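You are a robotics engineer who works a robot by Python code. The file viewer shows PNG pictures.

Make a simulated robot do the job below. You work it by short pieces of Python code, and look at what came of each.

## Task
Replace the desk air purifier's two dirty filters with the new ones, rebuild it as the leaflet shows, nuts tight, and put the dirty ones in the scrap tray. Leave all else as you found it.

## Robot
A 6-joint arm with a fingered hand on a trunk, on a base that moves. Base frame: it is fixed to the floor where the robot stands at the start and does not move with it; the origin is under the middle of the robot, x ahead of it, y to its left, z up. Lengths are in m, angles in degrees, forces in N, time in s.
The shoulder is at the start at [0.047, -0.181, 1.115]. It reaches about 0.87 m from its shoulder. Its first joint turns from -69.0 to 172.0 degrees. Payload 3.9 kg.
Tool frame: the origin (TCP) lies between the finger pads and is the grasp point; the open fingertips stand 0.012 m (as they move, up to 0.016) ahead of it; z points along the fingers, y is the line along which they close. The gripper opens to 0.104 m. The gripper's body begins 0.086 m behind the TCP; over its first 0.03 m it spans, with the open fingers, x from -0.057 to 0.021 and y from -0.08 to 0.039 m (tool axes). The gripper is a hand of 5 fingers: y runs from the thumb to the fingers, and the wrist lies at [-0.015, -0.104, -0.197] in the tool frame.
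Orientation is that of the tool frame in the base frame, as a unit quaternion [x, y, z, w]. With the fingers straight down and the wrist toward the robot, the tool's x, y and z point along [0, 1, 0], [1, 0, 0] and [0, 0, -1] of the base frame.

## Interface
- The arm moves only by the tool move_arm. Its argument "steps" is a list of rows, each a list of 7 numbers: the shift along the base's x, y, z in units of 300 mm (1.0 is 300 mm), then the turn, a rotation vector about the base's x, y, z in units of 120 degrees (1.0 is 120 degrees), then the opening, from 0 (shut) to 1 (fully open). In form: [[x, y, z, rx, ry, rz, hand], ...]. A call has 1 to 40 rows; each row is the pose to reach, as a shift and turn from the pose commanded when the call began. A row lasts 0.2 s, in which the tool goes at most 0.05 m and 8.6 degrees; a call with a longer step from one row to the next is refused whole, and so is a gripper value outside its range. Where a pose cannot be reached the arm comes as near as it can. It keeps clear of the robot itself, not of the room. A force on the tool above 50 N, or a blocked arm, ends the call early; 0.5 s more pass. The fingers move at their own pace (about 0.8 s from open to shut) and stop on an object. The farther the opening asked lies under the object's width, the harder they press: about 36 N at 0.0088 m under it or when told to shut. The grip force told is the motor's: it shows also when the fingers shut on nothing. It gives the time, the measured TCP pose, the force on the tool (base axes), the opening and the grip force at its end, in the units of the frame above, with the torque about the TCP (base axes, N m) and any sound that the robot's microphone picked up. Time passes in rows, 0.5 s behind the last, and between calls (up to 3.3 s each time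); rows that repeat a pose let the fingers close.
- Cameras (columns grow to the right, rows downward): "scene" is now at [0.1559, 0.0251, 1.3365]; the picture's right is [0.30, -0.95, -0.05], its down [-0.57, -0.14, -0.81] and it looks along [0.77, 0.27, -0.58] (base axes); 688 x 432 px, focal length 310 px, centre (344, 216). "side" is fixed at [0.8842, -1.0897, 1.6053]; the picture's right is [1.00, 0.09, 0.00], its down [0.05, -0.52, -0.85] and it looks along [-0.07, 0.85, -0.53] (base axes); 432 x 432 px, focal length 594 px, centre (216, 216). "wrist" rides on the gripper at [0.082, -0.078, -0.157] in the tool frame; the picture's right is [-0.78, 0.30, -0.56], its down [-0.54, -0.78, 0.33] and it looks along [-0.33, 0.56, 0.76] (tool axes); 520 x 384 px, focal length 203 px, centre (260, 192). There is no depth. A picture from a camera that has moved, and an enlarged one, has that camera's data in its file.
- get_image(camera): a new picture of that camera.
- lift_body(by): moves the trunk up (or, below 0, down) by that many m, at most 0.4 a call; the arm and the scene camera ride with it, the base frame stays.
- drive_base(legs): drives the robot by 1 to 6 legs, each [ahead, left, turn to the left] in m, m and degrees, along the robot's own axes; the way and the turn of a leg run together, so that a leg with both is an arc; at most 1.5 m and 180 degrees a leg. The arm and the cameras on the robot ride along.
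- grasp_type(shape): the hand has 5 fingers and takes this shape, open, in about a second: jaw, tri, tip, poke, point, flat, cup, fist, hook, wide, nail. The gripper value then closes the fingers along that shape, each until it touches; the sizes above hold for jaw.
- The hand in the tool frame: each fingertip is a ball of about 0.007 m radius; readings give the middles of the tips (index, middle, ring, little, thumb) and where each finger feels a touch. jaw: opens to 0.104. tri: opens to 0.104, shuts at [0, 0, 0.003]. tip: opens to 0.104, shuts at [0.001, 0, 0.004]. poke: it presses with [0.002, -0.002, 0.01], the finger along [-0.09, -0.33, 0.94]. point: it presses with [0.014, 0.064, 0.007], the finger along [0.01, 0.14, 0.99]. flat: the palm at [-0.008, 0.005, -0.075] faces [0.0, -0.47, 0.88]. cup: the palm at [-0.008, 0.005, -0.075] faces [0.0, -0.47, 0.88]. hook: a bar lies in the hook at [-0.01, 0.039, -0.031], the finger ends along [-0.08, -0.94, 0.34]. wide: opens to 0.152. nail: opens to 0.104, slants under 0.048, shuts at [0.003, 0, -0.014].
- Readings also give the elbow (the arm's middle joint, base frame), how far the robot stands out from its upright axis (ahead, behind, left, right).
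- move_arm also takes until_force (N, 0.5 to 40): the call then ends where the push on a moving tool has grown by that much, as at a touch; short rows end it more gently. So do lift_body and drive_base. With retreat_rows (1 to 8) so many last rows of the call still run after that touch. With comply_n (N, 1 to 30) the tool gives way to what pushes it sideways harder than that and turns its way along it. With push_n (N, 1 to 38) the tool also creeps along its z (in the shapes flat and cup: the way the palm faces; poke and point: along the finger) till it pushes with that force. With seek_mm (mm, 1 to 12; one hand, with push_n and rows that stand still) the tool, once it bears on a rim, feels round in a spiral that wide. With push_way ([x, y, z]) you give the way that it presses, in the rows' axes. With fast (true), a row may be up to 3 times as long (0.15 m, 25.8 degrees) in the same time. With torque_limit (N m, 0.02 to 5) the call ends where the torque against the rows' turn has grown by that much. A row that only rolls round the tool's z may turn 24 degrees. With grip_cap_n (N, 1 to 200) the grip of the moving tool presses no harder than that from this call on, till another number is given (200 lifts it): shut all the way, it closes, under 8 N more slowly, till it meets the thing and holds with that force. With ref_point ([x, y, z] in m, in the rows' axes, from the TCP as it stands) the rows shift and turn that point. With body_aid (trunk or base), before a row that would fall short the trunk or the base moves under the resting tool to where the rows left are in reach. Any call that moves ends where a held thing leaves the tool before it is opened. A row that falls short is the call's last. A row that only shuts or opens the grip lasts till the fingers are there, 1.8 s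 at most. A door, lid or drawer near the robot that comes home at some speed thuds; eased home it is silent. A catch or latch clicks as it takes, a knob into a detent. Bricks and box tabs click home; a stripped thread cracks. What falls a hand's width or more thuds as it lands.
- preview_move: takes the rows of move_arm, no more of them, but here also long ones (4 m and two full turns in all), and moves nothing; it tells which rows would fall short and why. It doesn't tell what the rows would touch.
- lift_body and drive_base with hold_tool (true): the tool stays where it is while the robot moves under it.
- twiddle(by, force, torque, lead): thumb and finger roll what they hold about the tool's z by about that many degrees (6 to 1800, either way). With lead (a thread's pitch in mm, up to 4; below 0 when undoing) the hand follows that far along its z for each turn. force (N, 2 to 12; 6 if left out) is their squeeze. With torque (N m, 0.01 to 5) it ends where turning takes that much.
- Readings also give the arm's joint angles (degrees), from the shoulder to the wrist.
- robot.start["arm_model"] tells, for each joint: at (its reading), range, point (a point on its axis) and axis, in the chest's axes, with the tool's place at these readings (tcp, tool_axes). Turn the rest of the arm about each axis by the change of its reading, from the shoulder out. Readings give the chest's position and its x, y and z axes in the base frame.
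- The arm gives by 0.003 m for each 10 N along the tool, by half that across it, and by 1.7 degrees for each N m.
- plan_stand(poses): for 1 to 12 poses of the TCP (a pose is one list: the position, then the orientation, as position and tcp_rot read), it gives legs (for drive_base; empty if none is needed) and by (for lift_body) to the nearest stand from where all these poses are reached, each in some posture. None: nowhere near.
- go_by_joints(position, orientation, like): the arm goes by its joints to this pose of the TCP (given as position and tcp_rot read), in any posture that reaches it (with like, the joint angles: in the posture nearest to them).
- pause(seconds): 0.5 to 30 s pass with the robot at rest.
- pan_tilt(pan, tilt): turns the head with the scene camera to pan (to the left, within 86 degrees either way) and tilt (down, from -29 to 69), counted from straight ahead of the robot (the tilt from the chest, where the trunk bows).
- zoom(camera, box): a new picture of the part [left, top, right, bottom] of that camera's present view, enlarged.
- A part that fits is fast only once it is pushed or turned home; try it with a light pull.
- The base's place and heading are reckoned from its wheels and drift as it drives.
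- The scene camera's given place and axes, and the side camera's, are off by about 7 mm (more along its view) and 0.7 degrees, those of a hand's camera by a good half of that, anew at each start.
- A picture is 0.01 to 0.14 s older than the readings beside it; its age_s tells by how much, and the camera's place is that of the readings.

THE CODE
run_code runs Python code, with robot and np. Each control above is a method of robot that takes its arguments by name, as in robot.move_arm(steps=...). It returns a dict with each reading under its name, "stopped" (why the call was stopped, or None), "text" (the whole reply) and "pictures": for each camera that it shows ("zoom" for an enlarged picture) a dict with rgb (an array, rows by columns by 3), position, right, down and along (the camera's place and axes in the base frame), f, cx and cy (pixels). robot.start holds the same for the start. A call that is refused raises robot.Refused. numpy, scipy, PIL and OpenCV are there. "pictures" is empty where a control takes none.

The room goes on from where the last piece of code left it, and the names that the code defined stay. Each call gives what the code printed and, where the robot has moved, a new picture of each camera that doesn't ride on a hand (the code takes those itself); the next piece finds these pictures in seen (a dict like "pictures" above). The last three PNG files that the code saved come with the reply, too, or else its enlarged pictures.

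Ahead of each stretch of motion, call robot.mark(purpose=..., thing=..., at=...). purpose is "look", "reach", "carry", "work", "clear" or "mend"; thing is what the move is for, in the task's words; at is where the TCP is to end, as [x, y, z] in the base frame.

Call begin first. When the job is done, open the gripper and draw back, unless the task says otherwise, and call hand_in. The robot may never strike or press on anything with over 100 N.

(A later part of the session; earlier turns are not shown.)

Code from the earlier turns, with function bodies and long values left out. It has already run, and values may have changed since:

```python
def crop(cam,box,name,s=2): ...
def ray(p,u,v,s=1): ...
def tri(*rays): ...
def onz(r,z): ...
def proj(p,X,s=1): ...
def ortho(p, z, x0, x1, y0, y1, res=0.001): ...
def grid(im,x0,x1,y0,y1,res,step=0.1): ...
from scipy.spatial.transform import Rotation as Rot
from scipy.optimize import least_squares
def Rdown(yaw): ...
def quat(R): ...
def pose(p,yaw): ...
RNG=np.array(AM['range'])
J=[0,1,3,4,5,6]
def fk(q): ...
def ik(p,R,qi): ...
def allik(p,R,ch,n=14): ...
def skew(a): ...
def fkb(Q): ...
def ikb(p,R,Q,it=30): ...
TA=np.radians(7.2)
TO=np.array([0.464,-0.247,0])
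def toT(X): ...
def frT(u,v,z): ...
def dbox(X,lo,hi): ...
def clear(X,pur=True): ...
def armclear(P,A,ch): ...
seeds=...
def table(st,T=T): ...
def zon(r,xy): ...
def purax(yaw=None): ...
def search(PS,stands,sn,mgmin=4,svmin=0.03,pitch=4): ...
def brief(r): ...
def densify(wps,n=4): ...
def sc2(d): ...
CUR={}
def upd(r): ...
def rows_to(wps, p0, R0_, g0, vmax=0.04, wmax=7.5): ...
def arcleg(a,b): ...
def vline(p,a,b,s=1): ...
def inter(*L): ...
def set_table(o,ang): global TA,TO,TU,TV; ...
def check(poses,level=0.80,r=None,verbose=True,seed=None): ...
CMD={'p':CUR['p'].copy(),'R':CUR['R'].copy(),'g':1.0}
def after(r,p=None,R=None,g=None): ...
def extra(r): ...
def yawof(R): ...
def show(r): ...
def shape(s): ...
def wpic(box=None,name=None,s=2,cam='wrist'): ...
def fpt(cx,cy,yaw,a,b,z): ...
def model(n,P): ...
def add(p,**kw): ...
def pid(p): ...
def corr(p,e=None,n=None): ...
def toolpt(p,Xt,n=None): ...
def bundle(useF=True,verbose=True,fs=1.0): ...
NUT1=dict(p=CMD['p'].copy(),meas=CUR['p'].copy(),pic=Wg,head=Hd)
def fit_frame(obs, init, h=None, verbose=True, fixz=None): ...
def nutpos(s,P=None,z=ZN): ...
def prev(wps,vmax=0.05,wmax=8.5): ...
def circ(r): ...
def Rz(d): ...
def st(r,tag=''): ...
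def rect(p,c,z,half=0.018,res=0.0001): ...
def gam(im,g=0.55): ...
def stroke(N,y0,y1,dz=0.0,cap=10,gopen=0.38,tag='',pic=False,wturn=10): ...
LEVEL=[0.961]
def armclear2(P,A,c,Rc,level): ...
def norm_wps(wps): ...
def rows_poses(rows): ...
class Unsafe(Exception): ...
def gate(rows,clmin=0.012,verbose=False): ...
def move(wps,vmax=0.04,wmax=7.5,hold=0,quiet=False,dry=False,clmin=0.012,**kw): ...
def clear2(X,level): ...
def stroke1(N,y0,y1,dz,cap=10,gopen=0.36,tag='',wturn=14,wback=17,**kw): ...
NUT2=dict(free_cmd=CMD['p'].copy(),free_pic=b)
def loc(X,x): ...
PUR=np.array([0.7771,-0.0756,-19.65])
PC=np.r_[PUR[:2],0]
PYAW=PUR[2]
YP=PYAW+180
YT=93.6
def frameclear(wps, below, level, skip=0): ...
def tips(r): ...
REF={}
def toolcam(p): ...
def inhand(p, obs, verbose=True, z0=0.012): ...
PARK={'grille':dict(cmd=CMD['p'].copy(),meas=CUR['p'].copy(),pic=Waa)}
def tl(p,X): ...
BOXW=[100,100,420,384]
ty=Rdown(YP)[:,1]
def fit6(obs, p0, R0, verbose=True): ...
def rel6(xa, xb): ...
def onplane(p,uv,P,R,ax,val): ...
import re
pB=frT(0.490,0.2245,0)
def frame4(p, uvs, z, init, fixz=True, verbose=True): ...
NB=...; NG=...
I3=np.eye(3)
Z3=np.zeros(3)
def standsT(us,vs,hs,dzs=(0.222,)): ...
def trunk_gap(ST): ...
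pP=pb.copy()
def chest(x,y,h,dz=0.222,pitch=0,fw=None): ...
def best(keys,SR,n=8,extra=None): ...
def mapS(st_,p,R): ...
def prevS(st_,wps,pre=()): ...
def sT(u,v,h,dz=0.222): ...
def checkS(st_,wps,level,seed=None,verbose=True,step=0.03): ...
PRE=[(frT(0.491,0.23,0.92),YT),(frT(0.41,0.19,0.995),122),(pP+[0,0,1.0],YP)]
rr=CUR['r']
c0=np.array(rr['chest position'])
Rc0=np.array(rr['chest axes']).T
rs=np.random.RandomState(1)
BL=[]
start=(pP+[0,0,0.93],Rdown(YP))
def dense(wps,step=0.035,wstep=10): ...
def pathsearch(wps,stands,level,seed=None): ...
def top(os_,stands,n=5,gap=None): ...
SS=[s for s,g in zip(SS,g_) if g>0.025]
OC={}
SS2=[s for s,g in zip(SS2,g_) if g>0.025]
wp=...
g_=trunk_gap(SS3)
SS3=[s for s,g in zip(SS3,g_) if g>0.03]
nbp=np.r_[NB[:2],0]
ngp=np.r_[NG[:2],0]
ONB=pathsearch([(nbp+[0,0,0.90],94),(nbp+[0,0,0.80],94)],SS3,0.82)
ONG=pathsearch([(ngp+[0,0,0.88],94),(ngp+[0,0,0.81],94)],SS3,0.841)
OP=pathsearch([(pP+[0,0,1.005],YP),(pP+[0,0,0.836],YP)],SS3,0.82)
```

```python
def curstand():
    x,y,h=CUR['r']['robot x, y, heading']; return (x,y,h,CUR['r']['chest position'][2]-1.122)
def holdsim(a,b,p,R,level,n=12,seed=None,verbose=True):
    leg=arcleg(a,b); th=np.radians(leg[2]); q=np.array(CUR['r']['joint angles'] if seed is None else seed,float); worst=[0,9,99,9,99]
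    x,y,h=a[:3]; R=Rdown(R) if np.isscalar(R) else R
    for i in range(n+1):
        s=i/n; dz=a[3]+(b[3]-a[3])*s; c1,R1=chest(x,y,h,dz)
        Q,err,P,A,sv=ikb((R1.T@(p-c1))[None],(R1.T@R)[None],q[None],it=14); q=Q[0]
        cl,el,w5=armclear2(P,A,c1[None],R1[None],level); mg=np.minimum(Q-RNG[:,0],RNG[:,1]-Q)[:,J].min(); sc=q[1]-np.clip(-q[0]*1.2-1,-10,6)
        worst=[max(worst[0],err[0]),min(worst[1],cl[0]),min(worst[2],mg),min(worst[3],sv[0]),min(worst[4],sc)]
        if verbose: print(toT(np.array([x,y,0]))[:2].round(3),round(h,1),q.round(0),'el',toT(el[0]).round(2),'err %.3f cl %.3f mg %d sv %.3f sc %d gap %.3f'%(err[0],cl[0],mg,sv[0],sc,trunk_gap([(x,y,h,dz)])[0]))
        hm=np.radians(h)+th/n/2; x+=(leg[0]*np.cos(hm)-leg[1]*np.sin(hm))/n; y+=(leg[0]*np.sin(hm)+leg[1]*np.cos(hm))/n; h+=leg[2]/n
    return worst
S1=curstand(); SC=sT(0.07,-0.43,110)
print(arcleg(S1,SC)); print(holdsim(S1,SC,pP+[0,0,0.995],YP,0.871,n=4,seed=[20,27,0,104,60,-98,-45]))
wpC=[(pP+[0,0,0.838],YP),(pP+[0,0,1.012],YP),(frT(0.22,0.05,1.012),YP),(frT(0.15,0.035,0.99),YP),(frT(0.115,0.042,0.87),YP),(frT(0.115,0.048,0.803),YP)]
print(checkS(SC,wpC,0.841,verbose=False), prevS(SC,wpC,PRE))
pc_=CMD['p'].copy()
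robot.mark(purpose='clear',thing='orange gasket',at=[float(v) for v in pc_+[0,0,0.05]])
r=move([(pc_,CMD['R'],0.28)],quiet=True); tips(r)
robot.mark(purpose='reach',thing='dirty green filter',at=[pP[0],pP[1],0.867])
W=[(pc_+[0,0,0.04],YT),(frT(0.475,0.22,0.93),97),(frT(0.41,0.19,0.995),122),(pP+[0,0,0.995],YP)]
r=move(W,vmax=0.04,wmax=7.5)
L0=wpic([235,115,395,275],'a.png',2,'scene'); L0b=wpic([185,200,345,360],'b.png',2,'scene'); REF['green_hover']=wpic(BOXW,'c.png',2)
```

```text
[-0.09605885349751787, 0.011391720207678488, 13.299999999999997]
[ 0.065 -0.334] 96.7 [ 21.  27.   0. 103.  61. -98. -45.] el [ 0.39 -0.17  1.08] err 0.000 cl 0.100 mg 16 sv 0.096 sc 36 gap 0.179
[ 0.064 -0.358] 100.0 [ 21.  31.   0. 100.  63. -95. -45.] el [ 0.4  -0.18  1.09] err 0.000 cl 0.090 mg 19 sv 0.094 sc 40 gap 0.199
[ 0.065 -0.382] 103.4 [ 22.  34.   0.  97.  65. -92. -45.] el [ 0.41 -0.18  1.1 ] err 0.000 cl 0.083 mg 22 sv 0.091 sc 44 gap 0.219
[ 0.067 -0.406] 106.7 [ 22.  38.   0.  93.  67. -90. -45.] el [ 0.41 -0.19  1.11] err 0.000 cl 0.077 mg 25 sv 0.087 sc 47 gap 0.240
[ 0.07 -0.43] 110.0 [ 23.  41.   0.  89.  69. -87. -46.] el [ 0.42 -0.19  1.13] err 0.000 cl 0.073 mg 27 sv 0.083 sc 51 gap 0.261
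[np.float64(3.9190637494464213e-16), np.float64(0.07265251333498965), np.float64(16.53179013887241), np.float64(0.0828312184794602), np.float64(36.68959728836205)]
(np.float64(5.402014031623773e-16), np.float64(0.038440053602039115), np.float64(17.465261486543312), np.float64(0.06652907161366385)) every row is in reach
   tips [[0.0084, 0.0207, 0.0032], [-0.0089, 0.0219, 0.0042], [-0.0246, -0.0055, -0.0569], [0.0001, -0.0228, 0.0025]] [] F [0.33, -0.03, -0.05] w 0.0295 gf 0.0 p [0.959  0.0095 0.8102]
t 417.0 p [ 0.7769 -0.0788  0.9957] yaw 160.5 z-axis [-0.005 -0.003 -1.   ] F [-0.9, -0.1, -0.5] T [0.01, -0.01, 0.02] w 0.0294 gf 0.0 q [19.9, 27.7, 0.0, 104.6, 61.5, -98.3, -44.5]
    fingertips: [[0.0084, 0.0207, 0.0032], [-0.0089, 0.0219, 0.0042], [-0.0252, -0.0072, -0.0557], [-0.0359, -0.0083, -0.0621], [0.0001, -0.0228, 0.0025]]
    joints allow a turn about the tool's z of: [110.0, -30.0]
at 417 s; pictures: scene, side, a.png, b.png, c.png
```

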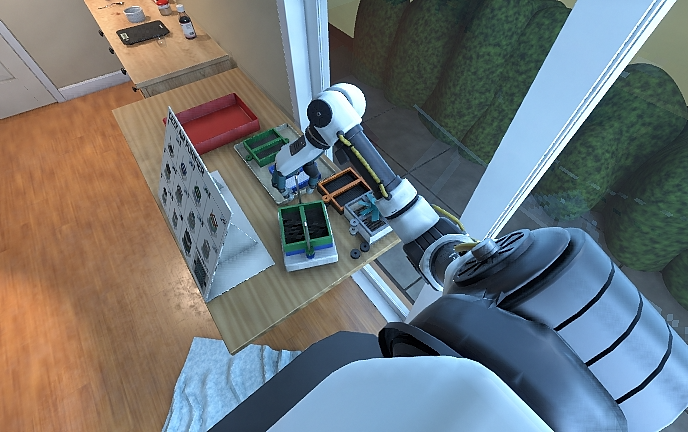

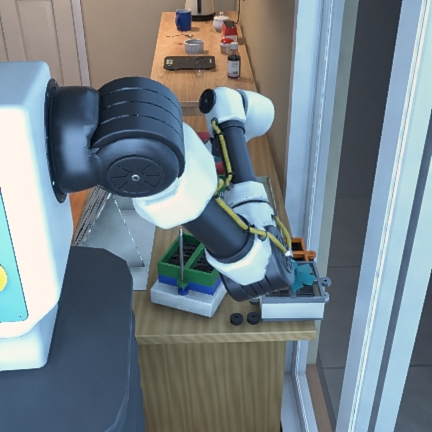

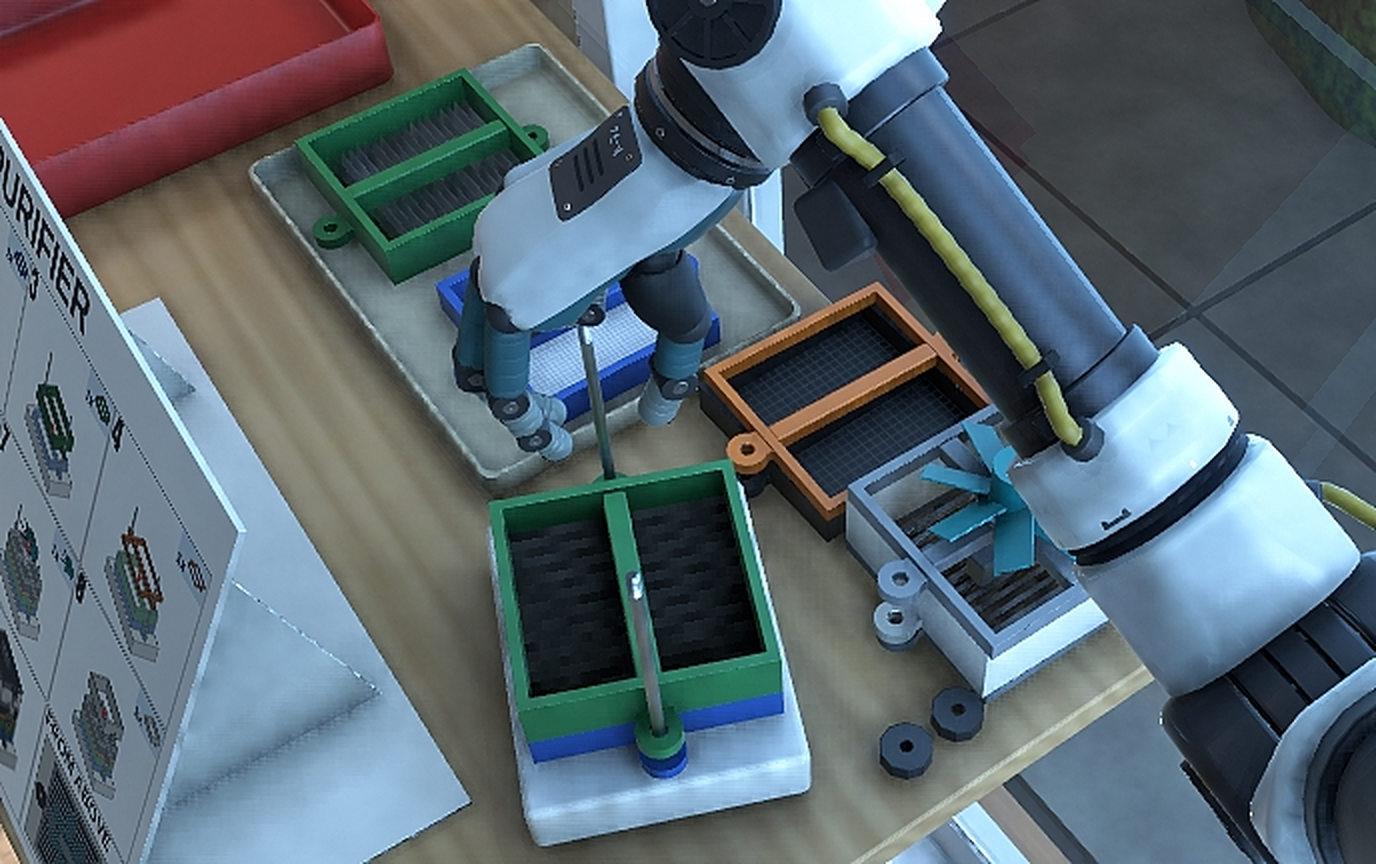

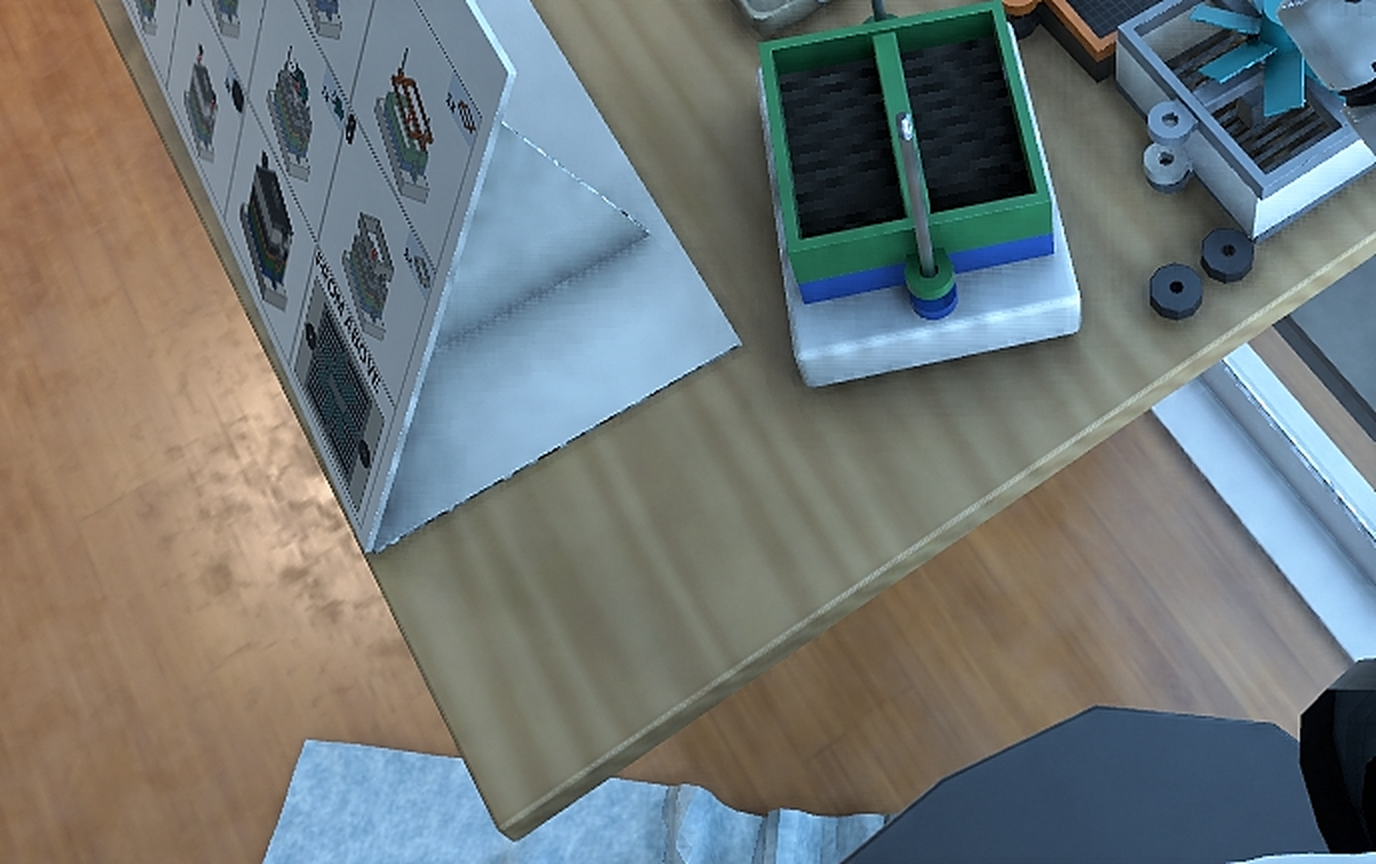

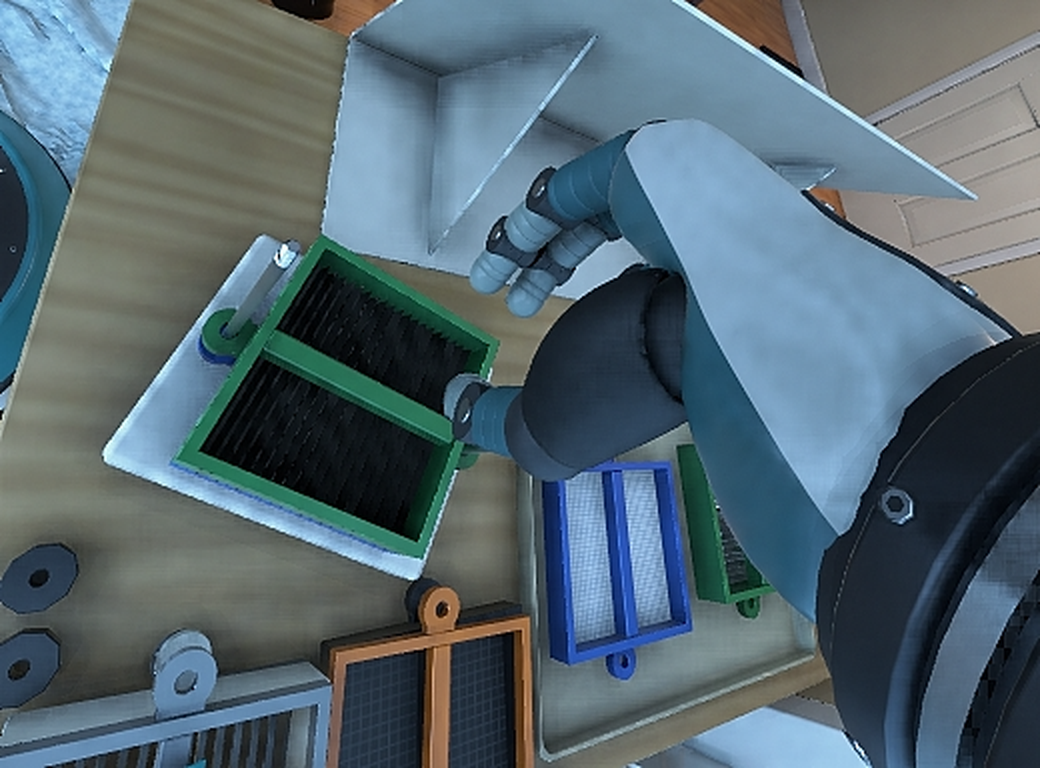

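```python
LM={}
for nm,p,uv,z in [('foot_near',L0,(470,803),0.783),('foot_far',L0,(160,298),0.783),('nut1',L0,(906,746),0.7945),('nut2',L0,(958,709),0.7945),
    ('mount_fl',L0,(848,485),0.839),('mount_nl',L0,(992,640),0.839),('orange_fl',L0,(703,369),0.8125),('orange_fr',L0,(878,282),0.8125),
    ('ng_fl',L0,(296,141),0.8135),('ng_nl',L0,(389,251),0.8135),('ng_fr',L0,(466,68),0.8135),('leaf_top',L0,(243,531),1.047),('rod_near',L0,(634,576),0.9755),
    ('foot_front',L0b,(372,551),0.783),('corner',L0b,(505,830),0.780),
    ('g_fl',L0,(490,502),0.871),('g_nl',L0,(522,711),0.871),('g_nr',L0,(781,659),0.871),('g_fr',L0,(730,459),0.871)]:
    LM[nm]=toT(onplane(p,uv,Z3,I3,2,z)); print(nm,LM[nm].round(4))
TA0=np.degrees(TA)
POS={'P':(toT(pP),YP-TA0),'PC':(toT(PC),PYAW-TA0),'NB':(toT(nbp),NB[2]-TA0),'NG':(toT(ngp),NG[2]-TA0)}
for k in PARK: POS[k]=(toT(PARK[k]['meas']),PARK[k].get('yaw',93.6)-TA0)
print(NUT1.keys(),NUT2.keys())
for k,n_ in (('nut1',NUT1),('nut2',NUT2)): print(k,n_['park_cmd']); POS[k]=(toT(np.array(n_['park_cmd'])),(97 if k=='nut1' else 94)-TA0)
POS['pB']=(toT(pB),90.0)
def at(k,z=None):
    t=POS[k][0]; return frT(t[0],t[1],t[2] if z is None else z)
def yw(k): return POS[k][1]+np.degrees(TA)
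def sync():
    global PC,PYAW,PUR,YP,YT,pP,ty
    PC=at('PC',0); PYAW=yw('PC'); PUR=(PC[0],PC[1],PYAW); YP=yw('P'); YT=90+np.degrees(TA); pP=at('P',0); ty=Rdown(YP)[:,1]
def rereg(obs,apply=True):
    def f(x):
        t=np.radians(x[2]); out=[]
        for p,nm,uv in obs:
            L=LM[nm]; X=np.array([x[0]+L[0]*np.cos(t)-L[1]*np.sin(t),x[1]+L[0]*np.sin(t)+L[1]*np.cos(t),L[2]])
            c=corr(p); out.append((proj(c,X,2)-np.array(uv))/2/c['f']*np.linalg.norm(X-c['position'])*1000)
        return np.concatenate(out)
    x0=np.array([TO[0],TO[1],np.degrees(TA)]); s=least_squares(f,x0,x_scale=[.001,.001,.1],loss='soft_l1')
    old=at('P',0); print('table',s.x.round(4),'turn %.2f'%(s.x[2]-x0[2]),'res mm',{nm:tuple(float(v) for v in e) for (p,nm,uv),e in zip(obs,f(s.x).reshape(-1,2).round(1))})
    if apply: set_table(s.x[:2],s.x[2]); sync(); print('purifier moved by',(at('P',0)-old).round(4))
def predict(p,names=None):
    c=corr(p); Hh,Ww=p['rgb'].shape[:2]; o={}
    for nm,L in LM.items():
        uv=proj(c,frT(*L),2)
        if 0<uv[0]<2*Ww and 0<uv[1]<2*Hh: o[nm]=tuple(int(v) for v in uv)
    print(o)
def boxof(X,size,cam='scene'):
    p=wpic(None,None,1,cam); uv=proj(corr(p),np.array(X,float),1); Hh,Ww=p['rgb'].shape[:2]
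    l=int(np.clip(uv[0]-size/2,0,Ww-size)); t=int(np.clip(uv[1]-size/2,0,Hh-size)); return [l,t,l+size,t+size]
robot.mark(purpose='reach',thing='dirty green filter',at=[pP[0],pP[1],0.867])
r=robot.drive_base(legs=[arcleg(S1,SC)],hold_tool=True); after(r); show(r); print(r['robot x, y, heading'],SC)
L1=wpic(boxof(frT(0.30,0.2,0.83),170),'a.png',2,'scene'); predict(L1); a=wpic(BOXW,'b.png',2)
```

```text
foot_near [0.192  0.1363 0.783 ]
foot_far [0.2072 0.5535 0.783 ]
nut1 [0.3827 0.0284 0.7945]
nut2 [0.4172 0.0297 0.7945]
mount_fl [0.4371 0.1513 0.839 ]
mount_nl [0.4369 0.0319 0.839 ]
orange_fl [0.4322 0.2845 0.8125]
orange_fr [0.5555 0.2805 0.8125]
ng_fl [0.3292 0.5992 0.8135]
ng_nl [0.3309 0.4753 0.8135]
ng_fr [0.4524 0.599  0.8135]
leaf_top [0.1512 0.1358 1.047 ]
rod_near [0.2753 0.0814 0.9755]
foot_front [0.0037 0.1435 0.783 ]
corner [ 0.0016 -0.0032  0.78  ]
g_fl [0.2719 0.2283 0.871 ]
g_nl [0.2245 0.115  0.871 ]
g_nr [0.3359 0.0678 0.871 ]
g_fr [0.3837 0.1805 0.871 ]
dict_keys(['p', 'meas', 'pic', 'head', 'free_cmd', 'free_pic', 'park', 'park_cmd']) dict_keys(['free_cmd', 'free_pic', 'park', 'park_cmd'])
nut1 [ 0.8646 -0.1933  0.7928]
nut2 [ 0.8966 -0.1864  0.7942]
t 419.5 p [ 0.7811 -0.0827  0.997 ] yaw 160.0 z-axis [-0.005 -0.003 -1.   ] F [-0.2, -0.5, -0.4] T [0.0, -0.01, -0.02] w 0.0294 gf 0.0 q [21.6, 42.0, 0.0, 90.8, 69.7, -86.7, -44.9]
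    fingertips: [[0.0084, 0.0207, 0.0032], [-0.0089, 0.0219, 0.0042], [-0.0252, -0.0072, -0.0557], [-0.0359, -0.0083, -0.0621], [0.0001, -0.0228, 0.0025]]
[0.5809, -0.6698, 109.9] (np.float64(0.5801710986727613), np.float64(-0.6687778628443938), 110, 0.222)
{'foot_near': (559, 623), 'foot_far': (389, 169), 'nut1': (943, 647), 'nut2': (997, 625), 'mount_fl': (937, 412), 'mount_nl': (1036, 565), 'orange_fl': (833, 298), 'orange_fr': (1005, 249), 'ng_fl': (526, 55), 'ng_nl': (585, 157), 'ng_fr': (683, 15), 'leaf_top': (403, 317), 'rod_near': (722, 427), 'foot_front': (227, 727), 'g_fl': (623, 368), 'g_nl': (613, 542), 'g_nr': (843, 540), 'g_fr': (836, 368)}
at 420 s; pictures: scene, side, a.png, b.png
```

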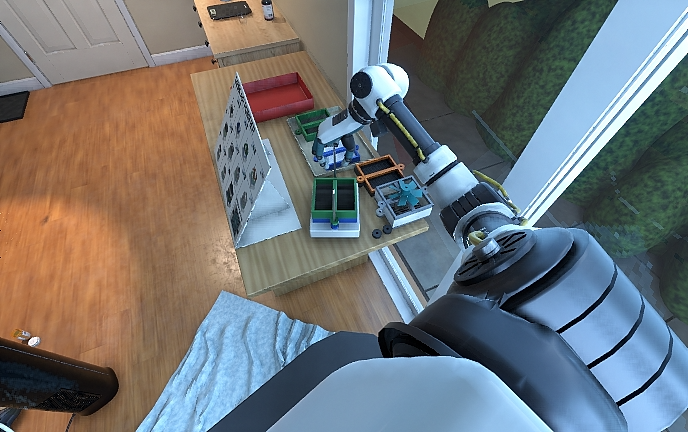

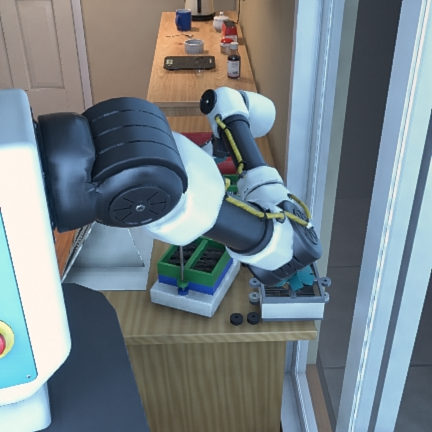

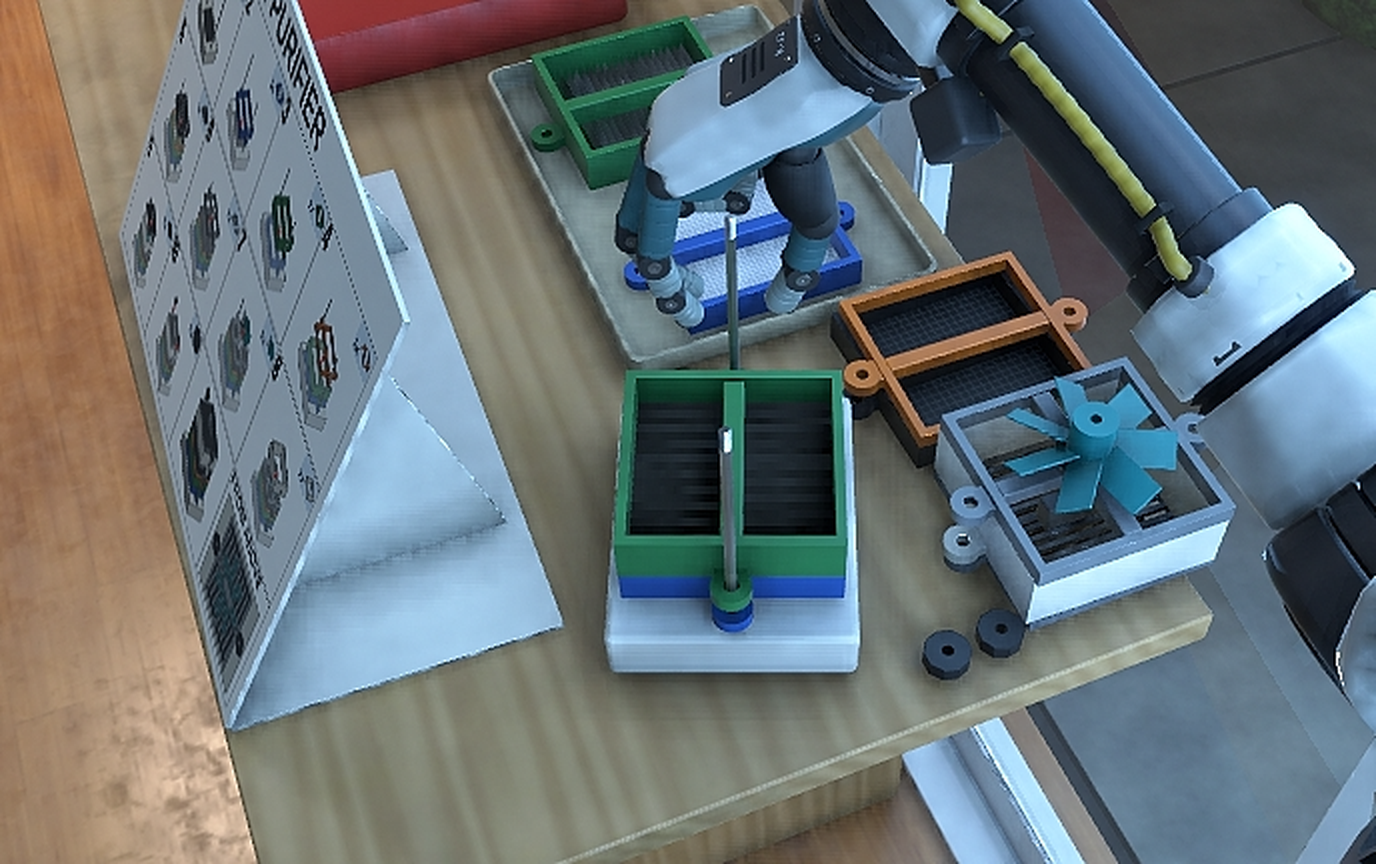

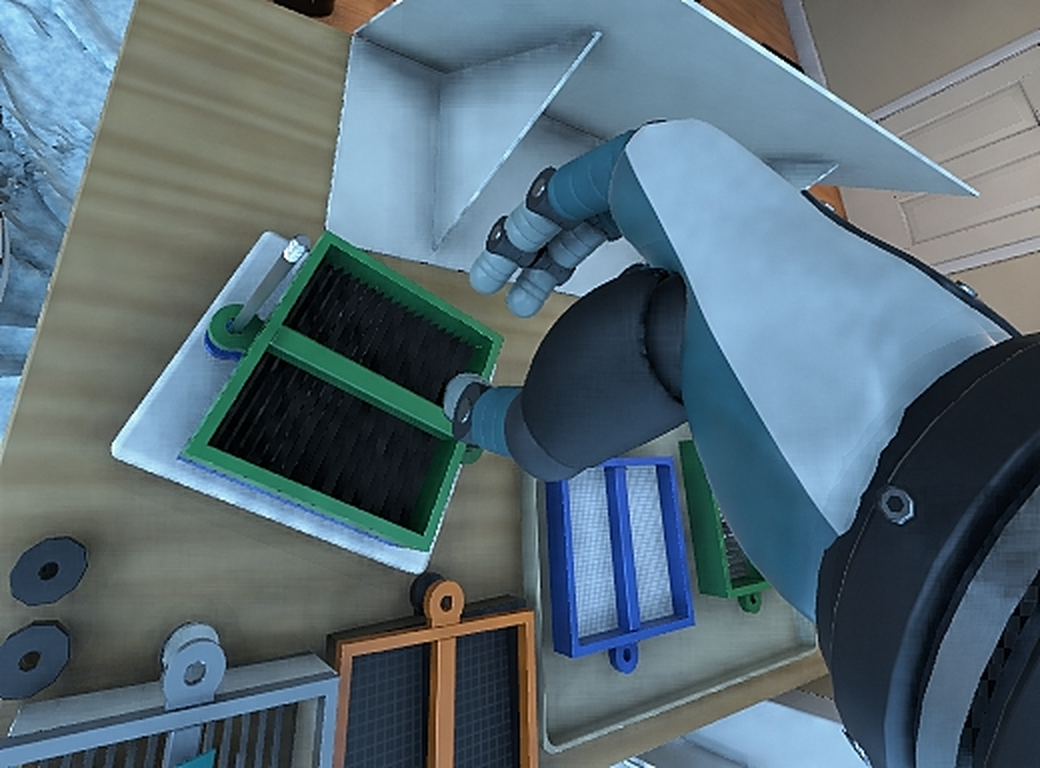

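```python
rereg([(L1,'foot_near',(563,627)),(L1,'foot_far',(393,170)),(L1,'nut1',(947,650)),(L1,'nut2',(1001,628)),(L1,'mount_fl',(941,415)),(L1,'mount_nl',(1041,567)),(L1,'orange_fl',(837,301)),(L1,'orange_fr',(1010,252)),
 (L1,'ng_fl',(531,56)),(L1,'ng_nl',(588,158)),(L1,'ng_fr',(688,17)),(L1,'leaf_top',(408,320)),(L1,'rod_near',(726,430)),(L1,'foot_front',(231,729)),(L1,'g_fl',(626,371)),(L1,'g_nl',(614,545)),(L1,'g_nr',(846,544)),(L1,'g_fr',(840,371))])
for uv in [(895,795),(740,860)]: print('panel foot',toT(onplane(L1,uv,Z3,I3,2,0.0)).round(3))
print('sill',toT(onplane(L1,(902,757),Z3,I3,2,0.02)).round(3),toT(onplane(L1,(968,860),Z3,I3,2,0.02)).round(3))
w0=frame4(REF['green_hover'],[(323,235),(177,459),(423,558),(501,342)],0.871,[0.777,-0.077,160],False)
w1=frame4(a,[(330,230),(186,454),(428,551),(504,337)],0.871,[0.777,-0.077,160],False)
print(w1-w0,pP,YP)
```

```text
table [ 0.4842 -0.2454  3.4496] turn -0.15 res mm {'foot_near': (-0.5, -0.7), 'foot_far': (0.1, 0.5), 'nut1': (-0.0, 0.2), 'nut2': (-0.3, 0.1), 'mount_fl': (0.3, 0.2), 'mount_nl': (-0.3, 0.8), 'orange_fl': (0.3, -0.5), 'orange_fr': (-0.2, -0.1), 'ng_fl': (-0.2, 0.2), 'ng_nl': (0.9, 0.6), 'ng_fr': (-0.6, -0.5), 'leaf_top': (-0.5, 0.0), 'rod_near': (-0.0, 0.3), 'foot_front': (-0.2, 0.1), 'g_fl': (0.3, -0.3), 'g_nl': (1.2, -0.4), 'g_nr': (0.4, -0.3), 'g_fr': (-0.1, -0.2)}
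purifier moved by [ 0.0013 -0.0022  0.    ]
panel foot [0.543 0.307 0.   ]
panel foot [0.359 0.303 0.   ]
sill [0.565 0.336 0.02 ] [0.575 0.2   0.02 ]
[  0.776   -0.0753 160.3856   0.87  ] table [0.3015 0.1523] res [-0.8 -0.5  0.8 -0.6  0.2  1.  -0.5  0.1]
[  0.7764  -0.0773 160.0462   0.8697] table [0.3019 0.1502] res [-2.5  0.8  0.6 -2.   1.3  1.2  0.5  0.7]
[ 0.0004 -0.0021 -0.3394 -0.0002] [ 0.7786 -0.0797  0.    ] 160.19962449203214
at 420 s; pictures: none, as the robot has not moved
```

```python
pg=pP+np.array([-0.0007,0,0])
r=move([(pg+[0,0,0.985],YP,0.28),(pg+[0,0,0.885],YP,0.28)],vmax=0.025,quiet=True); tips(r)
r=move([(pg+[0,0,0.8675],YP,0.28)],vmax=0.005,until_force=3,quiet=True); tips(r)
if not r['stopped']:
    r=move([(pg+[0,0,0.8675],YP,0.0)],hold=3,grip_cap_n=14); tips(r)
REF['green_on']=wpic(BOXW,'a.png',2); HB=boxof(pP+[0,0,0.90],90); b=wpic(HB,'b.png',2,'scene')
```

```text
tips [[0.0084, 0.0207, 0.0032], [-0.0089, 0.0219, 0.0042], [-0.0252, -0.0072, -0.0557], [0.0001, -0.0228, 0.0025]] [] F [0.4, -1.1, -0.5] w 0.0294 gf 0.1 p [ 0.7766 -0.0781  0.8839]
   tips [[0.0084, 0.0207, 0.0032], [-0.0089, 0.0219, 0.0042], [-0.0252, -0.0072, -0.0557], [0.0001, -0.0228, 0.0025]] [] F [-0.2, 0.5, 0.5] w 0.0294 gf 0.0 p [ 0.7776 -0.0789  0.866 ]
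t 424.4 p [ 0.7774 -0.0788  0.8661] yaw 160.0 z-axis [-0.004  0.002 -1.   ] F [-1.2, 0.4, -0.6] T [-0.02, 0.01, 0.05] w 0.007 gf 14.1 q [21.3, 31.8, 0.0, 72.0, 61.8, -77.0, -61.9]
    mean force: [-0.31, 0.05, 0.16]
    fingertips: [[0.009, 0.008, 0.0043], [-0.0083, 0.0071, 0.0046], [-0.0248, -0.0072, -0.0617], [-0.0349, -0.0082, -0.0678], [0.0006, -0.0135, 0.0029]]
    touch: [[0.0096, 0.0045, 0.0034], [-0.0092, 0.0035, 0.0038], -, -, [0.0008, -0.0077, 0.0035]]
    joints allow a turn about the tool's z of: [190.0, -40.0]
   tips [[0.009, 0.008, 0.0043], [-0.0083, 0.0071, 0.0046], [-0.0248, -0.0072, -0.0617], [0.0006, -0.0135, 0.0029]] ['touch: [[0.0096, 0.0045, 0.0034], [-0.0092, 0.0035, 0.0038], -, -, [0.0008, -0.0077, 0.0035]]'] F [-0.31, 0.05, 0.16] w 0.007 gf 14.1 p [ 0.7774 -0.0788  0.8661]
at 424 s; pictures: scene, side, a.png, b.png
```

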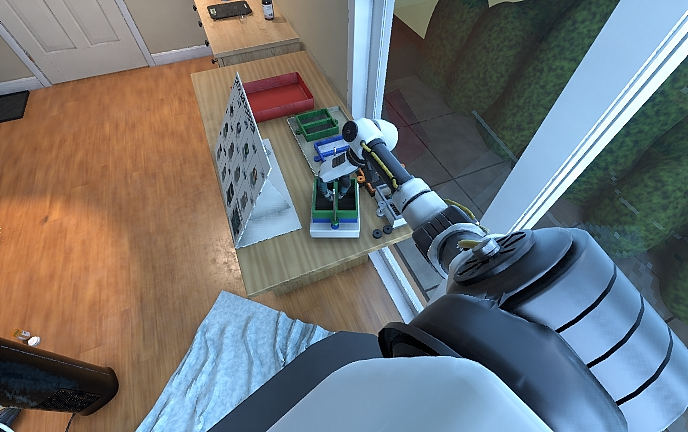

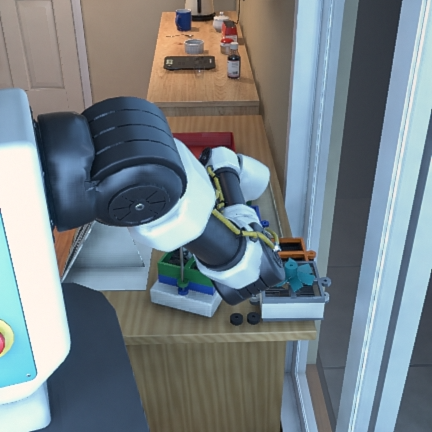

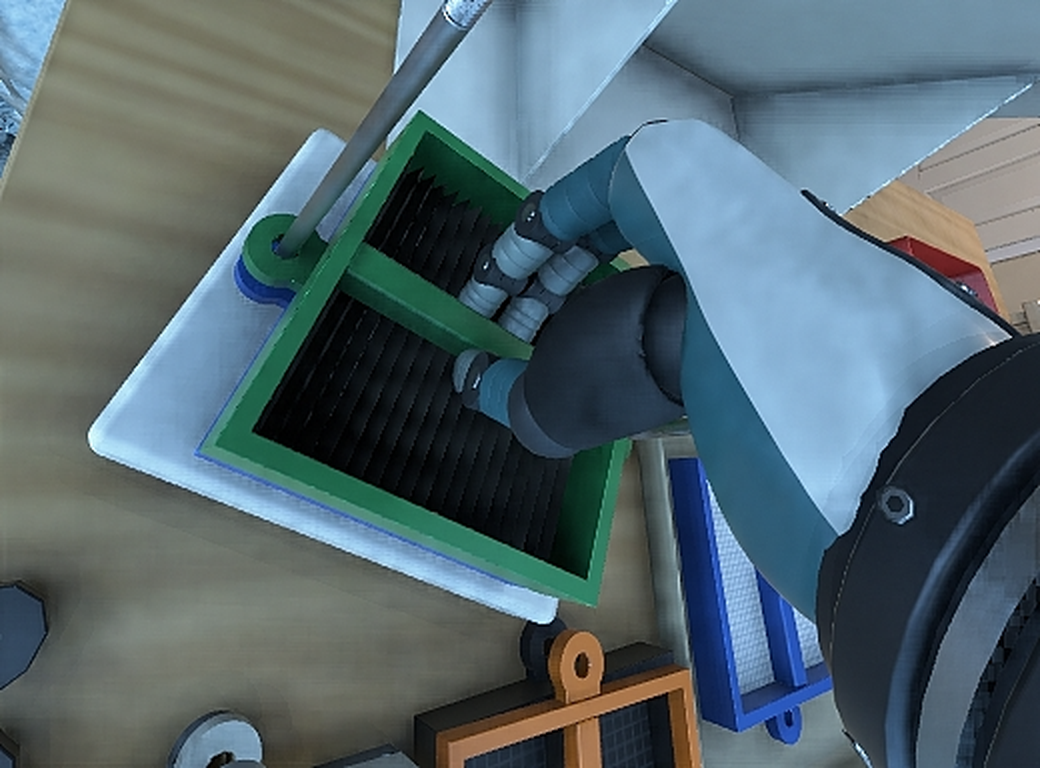

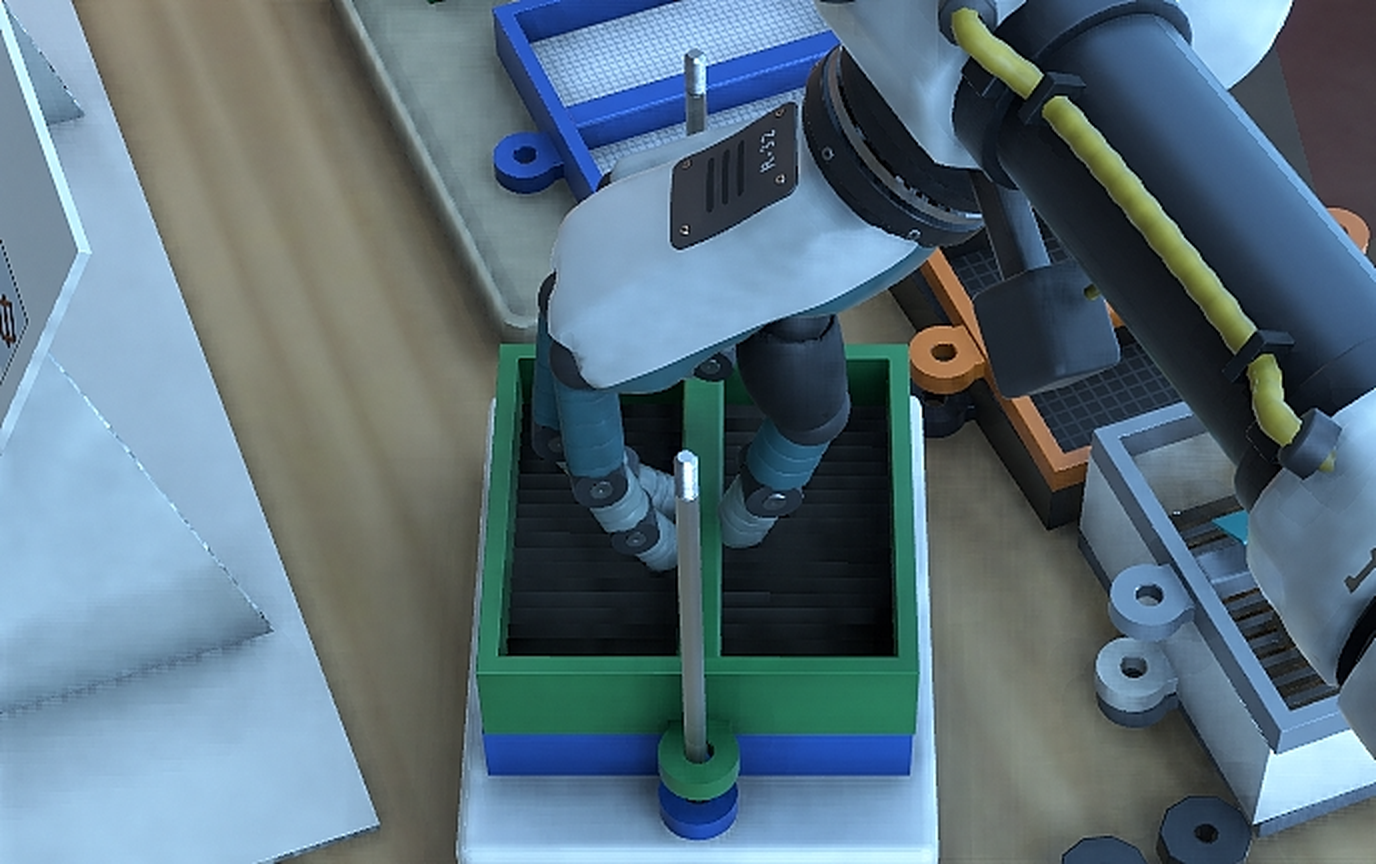

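```python
pC=frT(0.115,0.048,0)
robot.mark(purpose='carry',thing='dirty green filter',at=[float(v) for v in pC+[0,0,0.806]])
r=move([(pg+[0,0,0.885],YP,0.0)],vmax=0.008,until_force=5,quiet=True); tips(r)
if not r['stopped']:
    r=move([(pg+[0,0,1.013],YP,0.0)],vmax=0.01,hold=2,until_force=5); tips(r)
REF['green_up']=wpic(BOXW,'a.png',2); HBU=boxof(pP+[0,0,0.96],100); REF['green_uph']=wpic(HBU,'b.png',2,'scene')
```

```text
tips [[0.009, 0.008, 0.0043], [-0.0083, 0.0071, 0.0046], [-0.0249, -0.0043, -0.0669], [0.0006, -0.0135, 0.0029]] ['touch: [[0.0091, 0.0039, 0.0039], [-0.0094, 0.0041, 0.0038], -, -, [-0.0003, -0.0079, 0.0028]]'] F [-0.4, 1.6, -1.1] w 0.007 gf 13.8 p [ 0.7785 -0.0785  0.8834]
t 431.5 p [ 0.7768 -0.0784  1.0112] yaw 160.0 z-axis [-0.004  0.002 -1.   ] F [-0.5, 0.4, -0.2] T [0.01, 0.0, -0.02] w 0.0082 gf 14.3 q [23.1, 42.1, 0.0, 91.9, 69.6, -88.2, -43.4]
    mean force: [-0.48, 0.02, -0.9]
    fingertips: [[0.0089, 0.0082, 0.003], [-0.0083, 0.0071, 0.0046], [-0.0249, -0.0043, -0.0669], [-0.0371, -0.0061, -0.0706], [0.0003, -0.0141, 0.0018]]
    touch: [[0.0091, 0.0033, 0.003], [-0.0089, 0.0045, 0.0042], -, -, [-0.0001, -0.008, 0.0023]]
    joints allow a turn about the tool's z of: [150.0, -40.0]
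   tips [[0.0089, 0.0082, 0.003], [-0.0083, 0.0071, 0.0046], [-0.0249, -0.0043, -0.0669], [0.0003, -0.0141, 0.0018]] ['touch: [[0.0091, 0.0033, 0.003], [-0.0089, 0.0045, 0.0042], -, -, [-0.0001, -0.008, 0.0023]]'] F [-0.48, 0.02, -0.9] w 0.0082 gf 14.3 p [ 0.7768 -0.0784  1.0112]
at 431 s; pictures: scene, side, a.png, b.png
```

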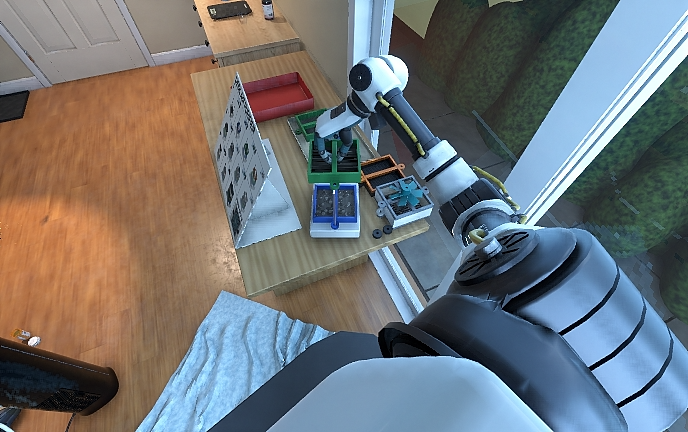

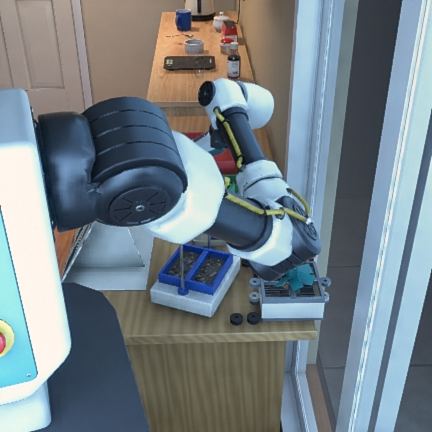

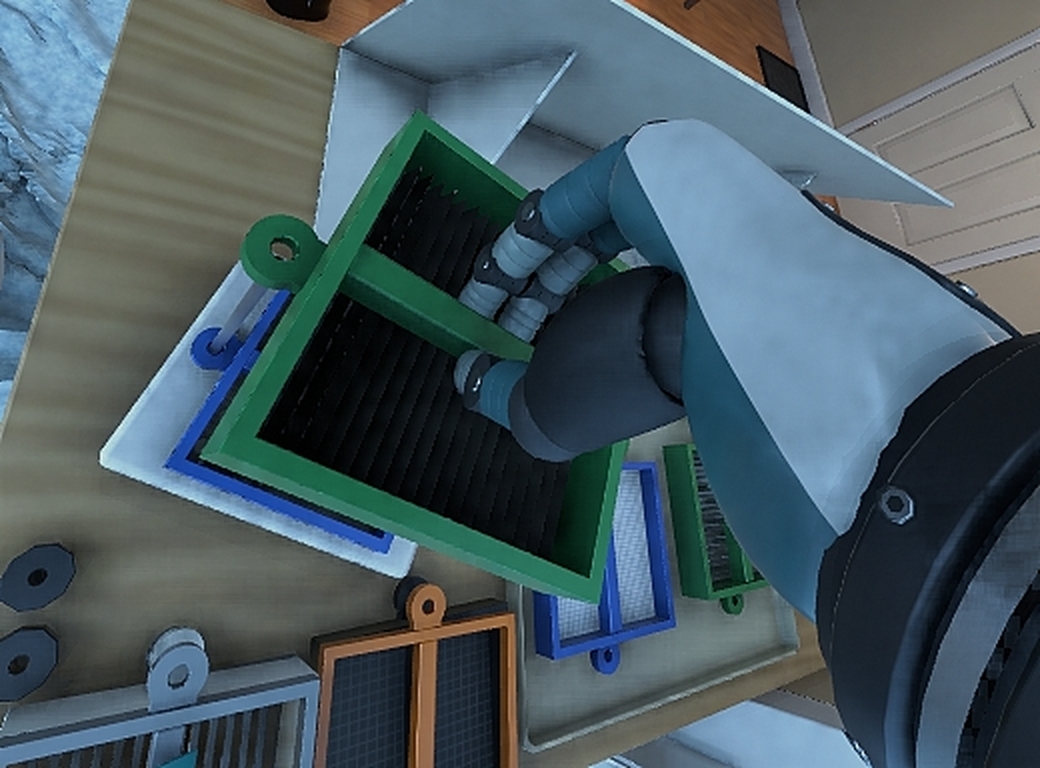

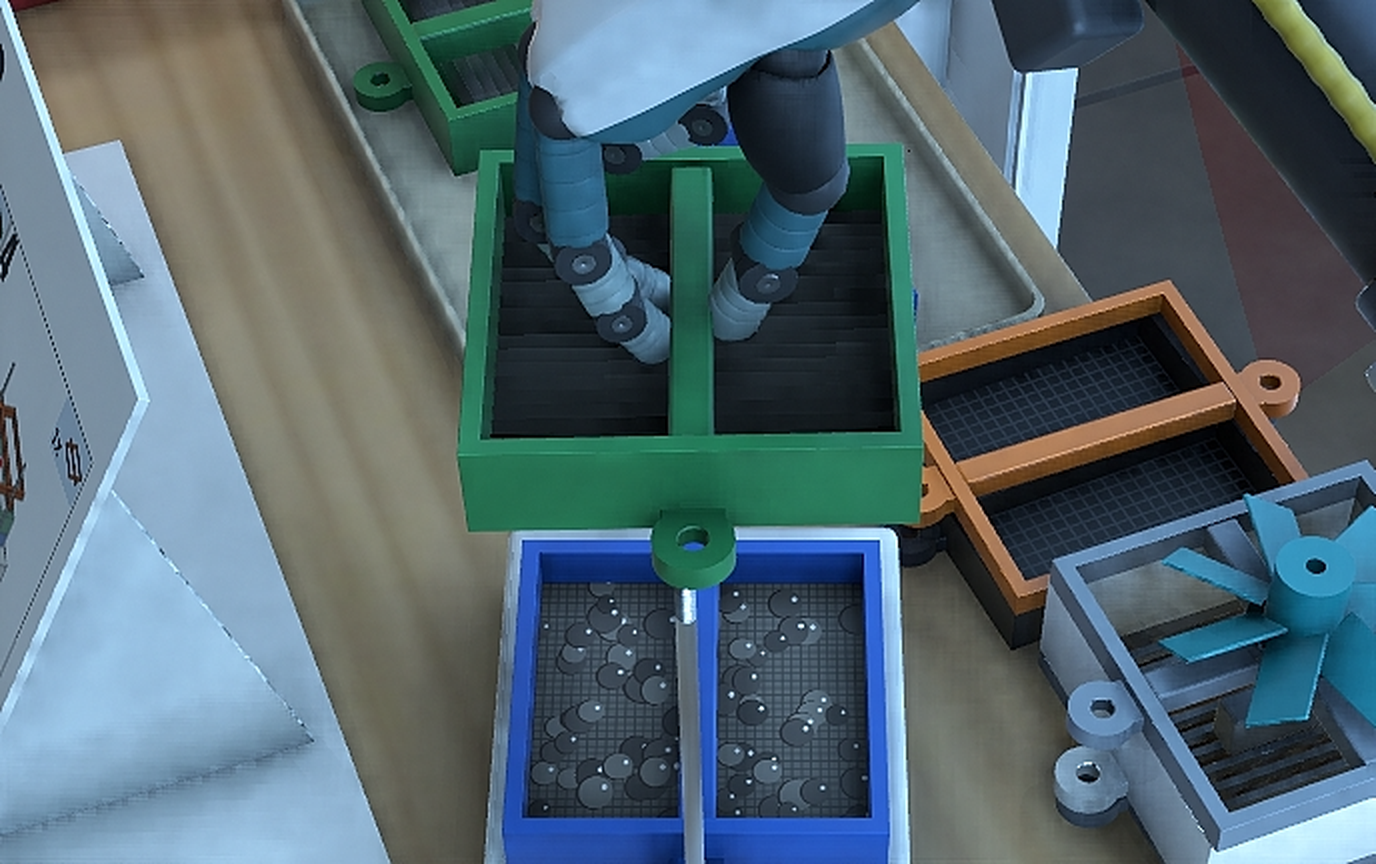

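```python
LEVEL[0]=0.841
WC=lambda z:[(frT(0.225,0.045,z),YP),(frT(0.150,0.025,z-0.02),YP),(frT(0.117,0.035,0.88),YP)]
W=WC(1.013)+[(pC+[0,0,0.822],YP)]
print(frameclear(W,0.026,0.841))
if move(W,vmax=0.03,dry=True):
    r=move(W,vmax=0.03,hold=1); tips(r)
    a=wpic(BOXW,'a.png',2); HC=boxof(pC+[0,0,0.83],110); b=wpic(HC,'b.png',2,'scene')
```

```text
0.007090910014915286
True err 0.0000 cl 0.046 mg 17.4 sv 0.063 | every row is in reach 14 rows
t 434.9 p [ 0.5955 -0.1896  0.822 ] yaw 160.2 z-axis [-0.004  0.002 -1.   ] F [-1.1, -0.3, -1.7] T [-0.02, 0.03, 0.0] w 0.0082 gf 14.1 q [7.0, 5.0, 0.0, 93.6, 33.4, -76.4, -50.8]
    fingertips: [[0.0089, 0.0082, 0.003], [-0.0083, 0.0071, 0.0046], [-0.0249, -0.0043, -0.0669], [-0.0371, -0.0061, -0.0706], [0.0003, -0.0141, 0.0018]]
    touch: [[0.0091, 0.0023, 0.0026], [-0.009, 0.0042, 0.0037], -, -, [0.0, -0.0075, 0.003]]
    joints allow a turn about the tool's z of: [20.0, -130.0]
   tips [[0.0089, 0.0082, 0.003], [-0.0083, 0.0071, 0.0046], [-0.0249, -0.0043, -0.0669], [0.0003, -0.0141, 0.0018]] ['touch: [[0.0091, 0.0023, 0.0026], [-0.009, 0.0042, 0.0037], -, -, [0.0, -0.0075, 0.003]]'] F [-1.1, -0.3, -1.7] w 0.0082 gf 14.1 p [ 0.5955 -0.1896  0.822 ]
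at 435 s; pictures: scene, side, a.png, b.png
```

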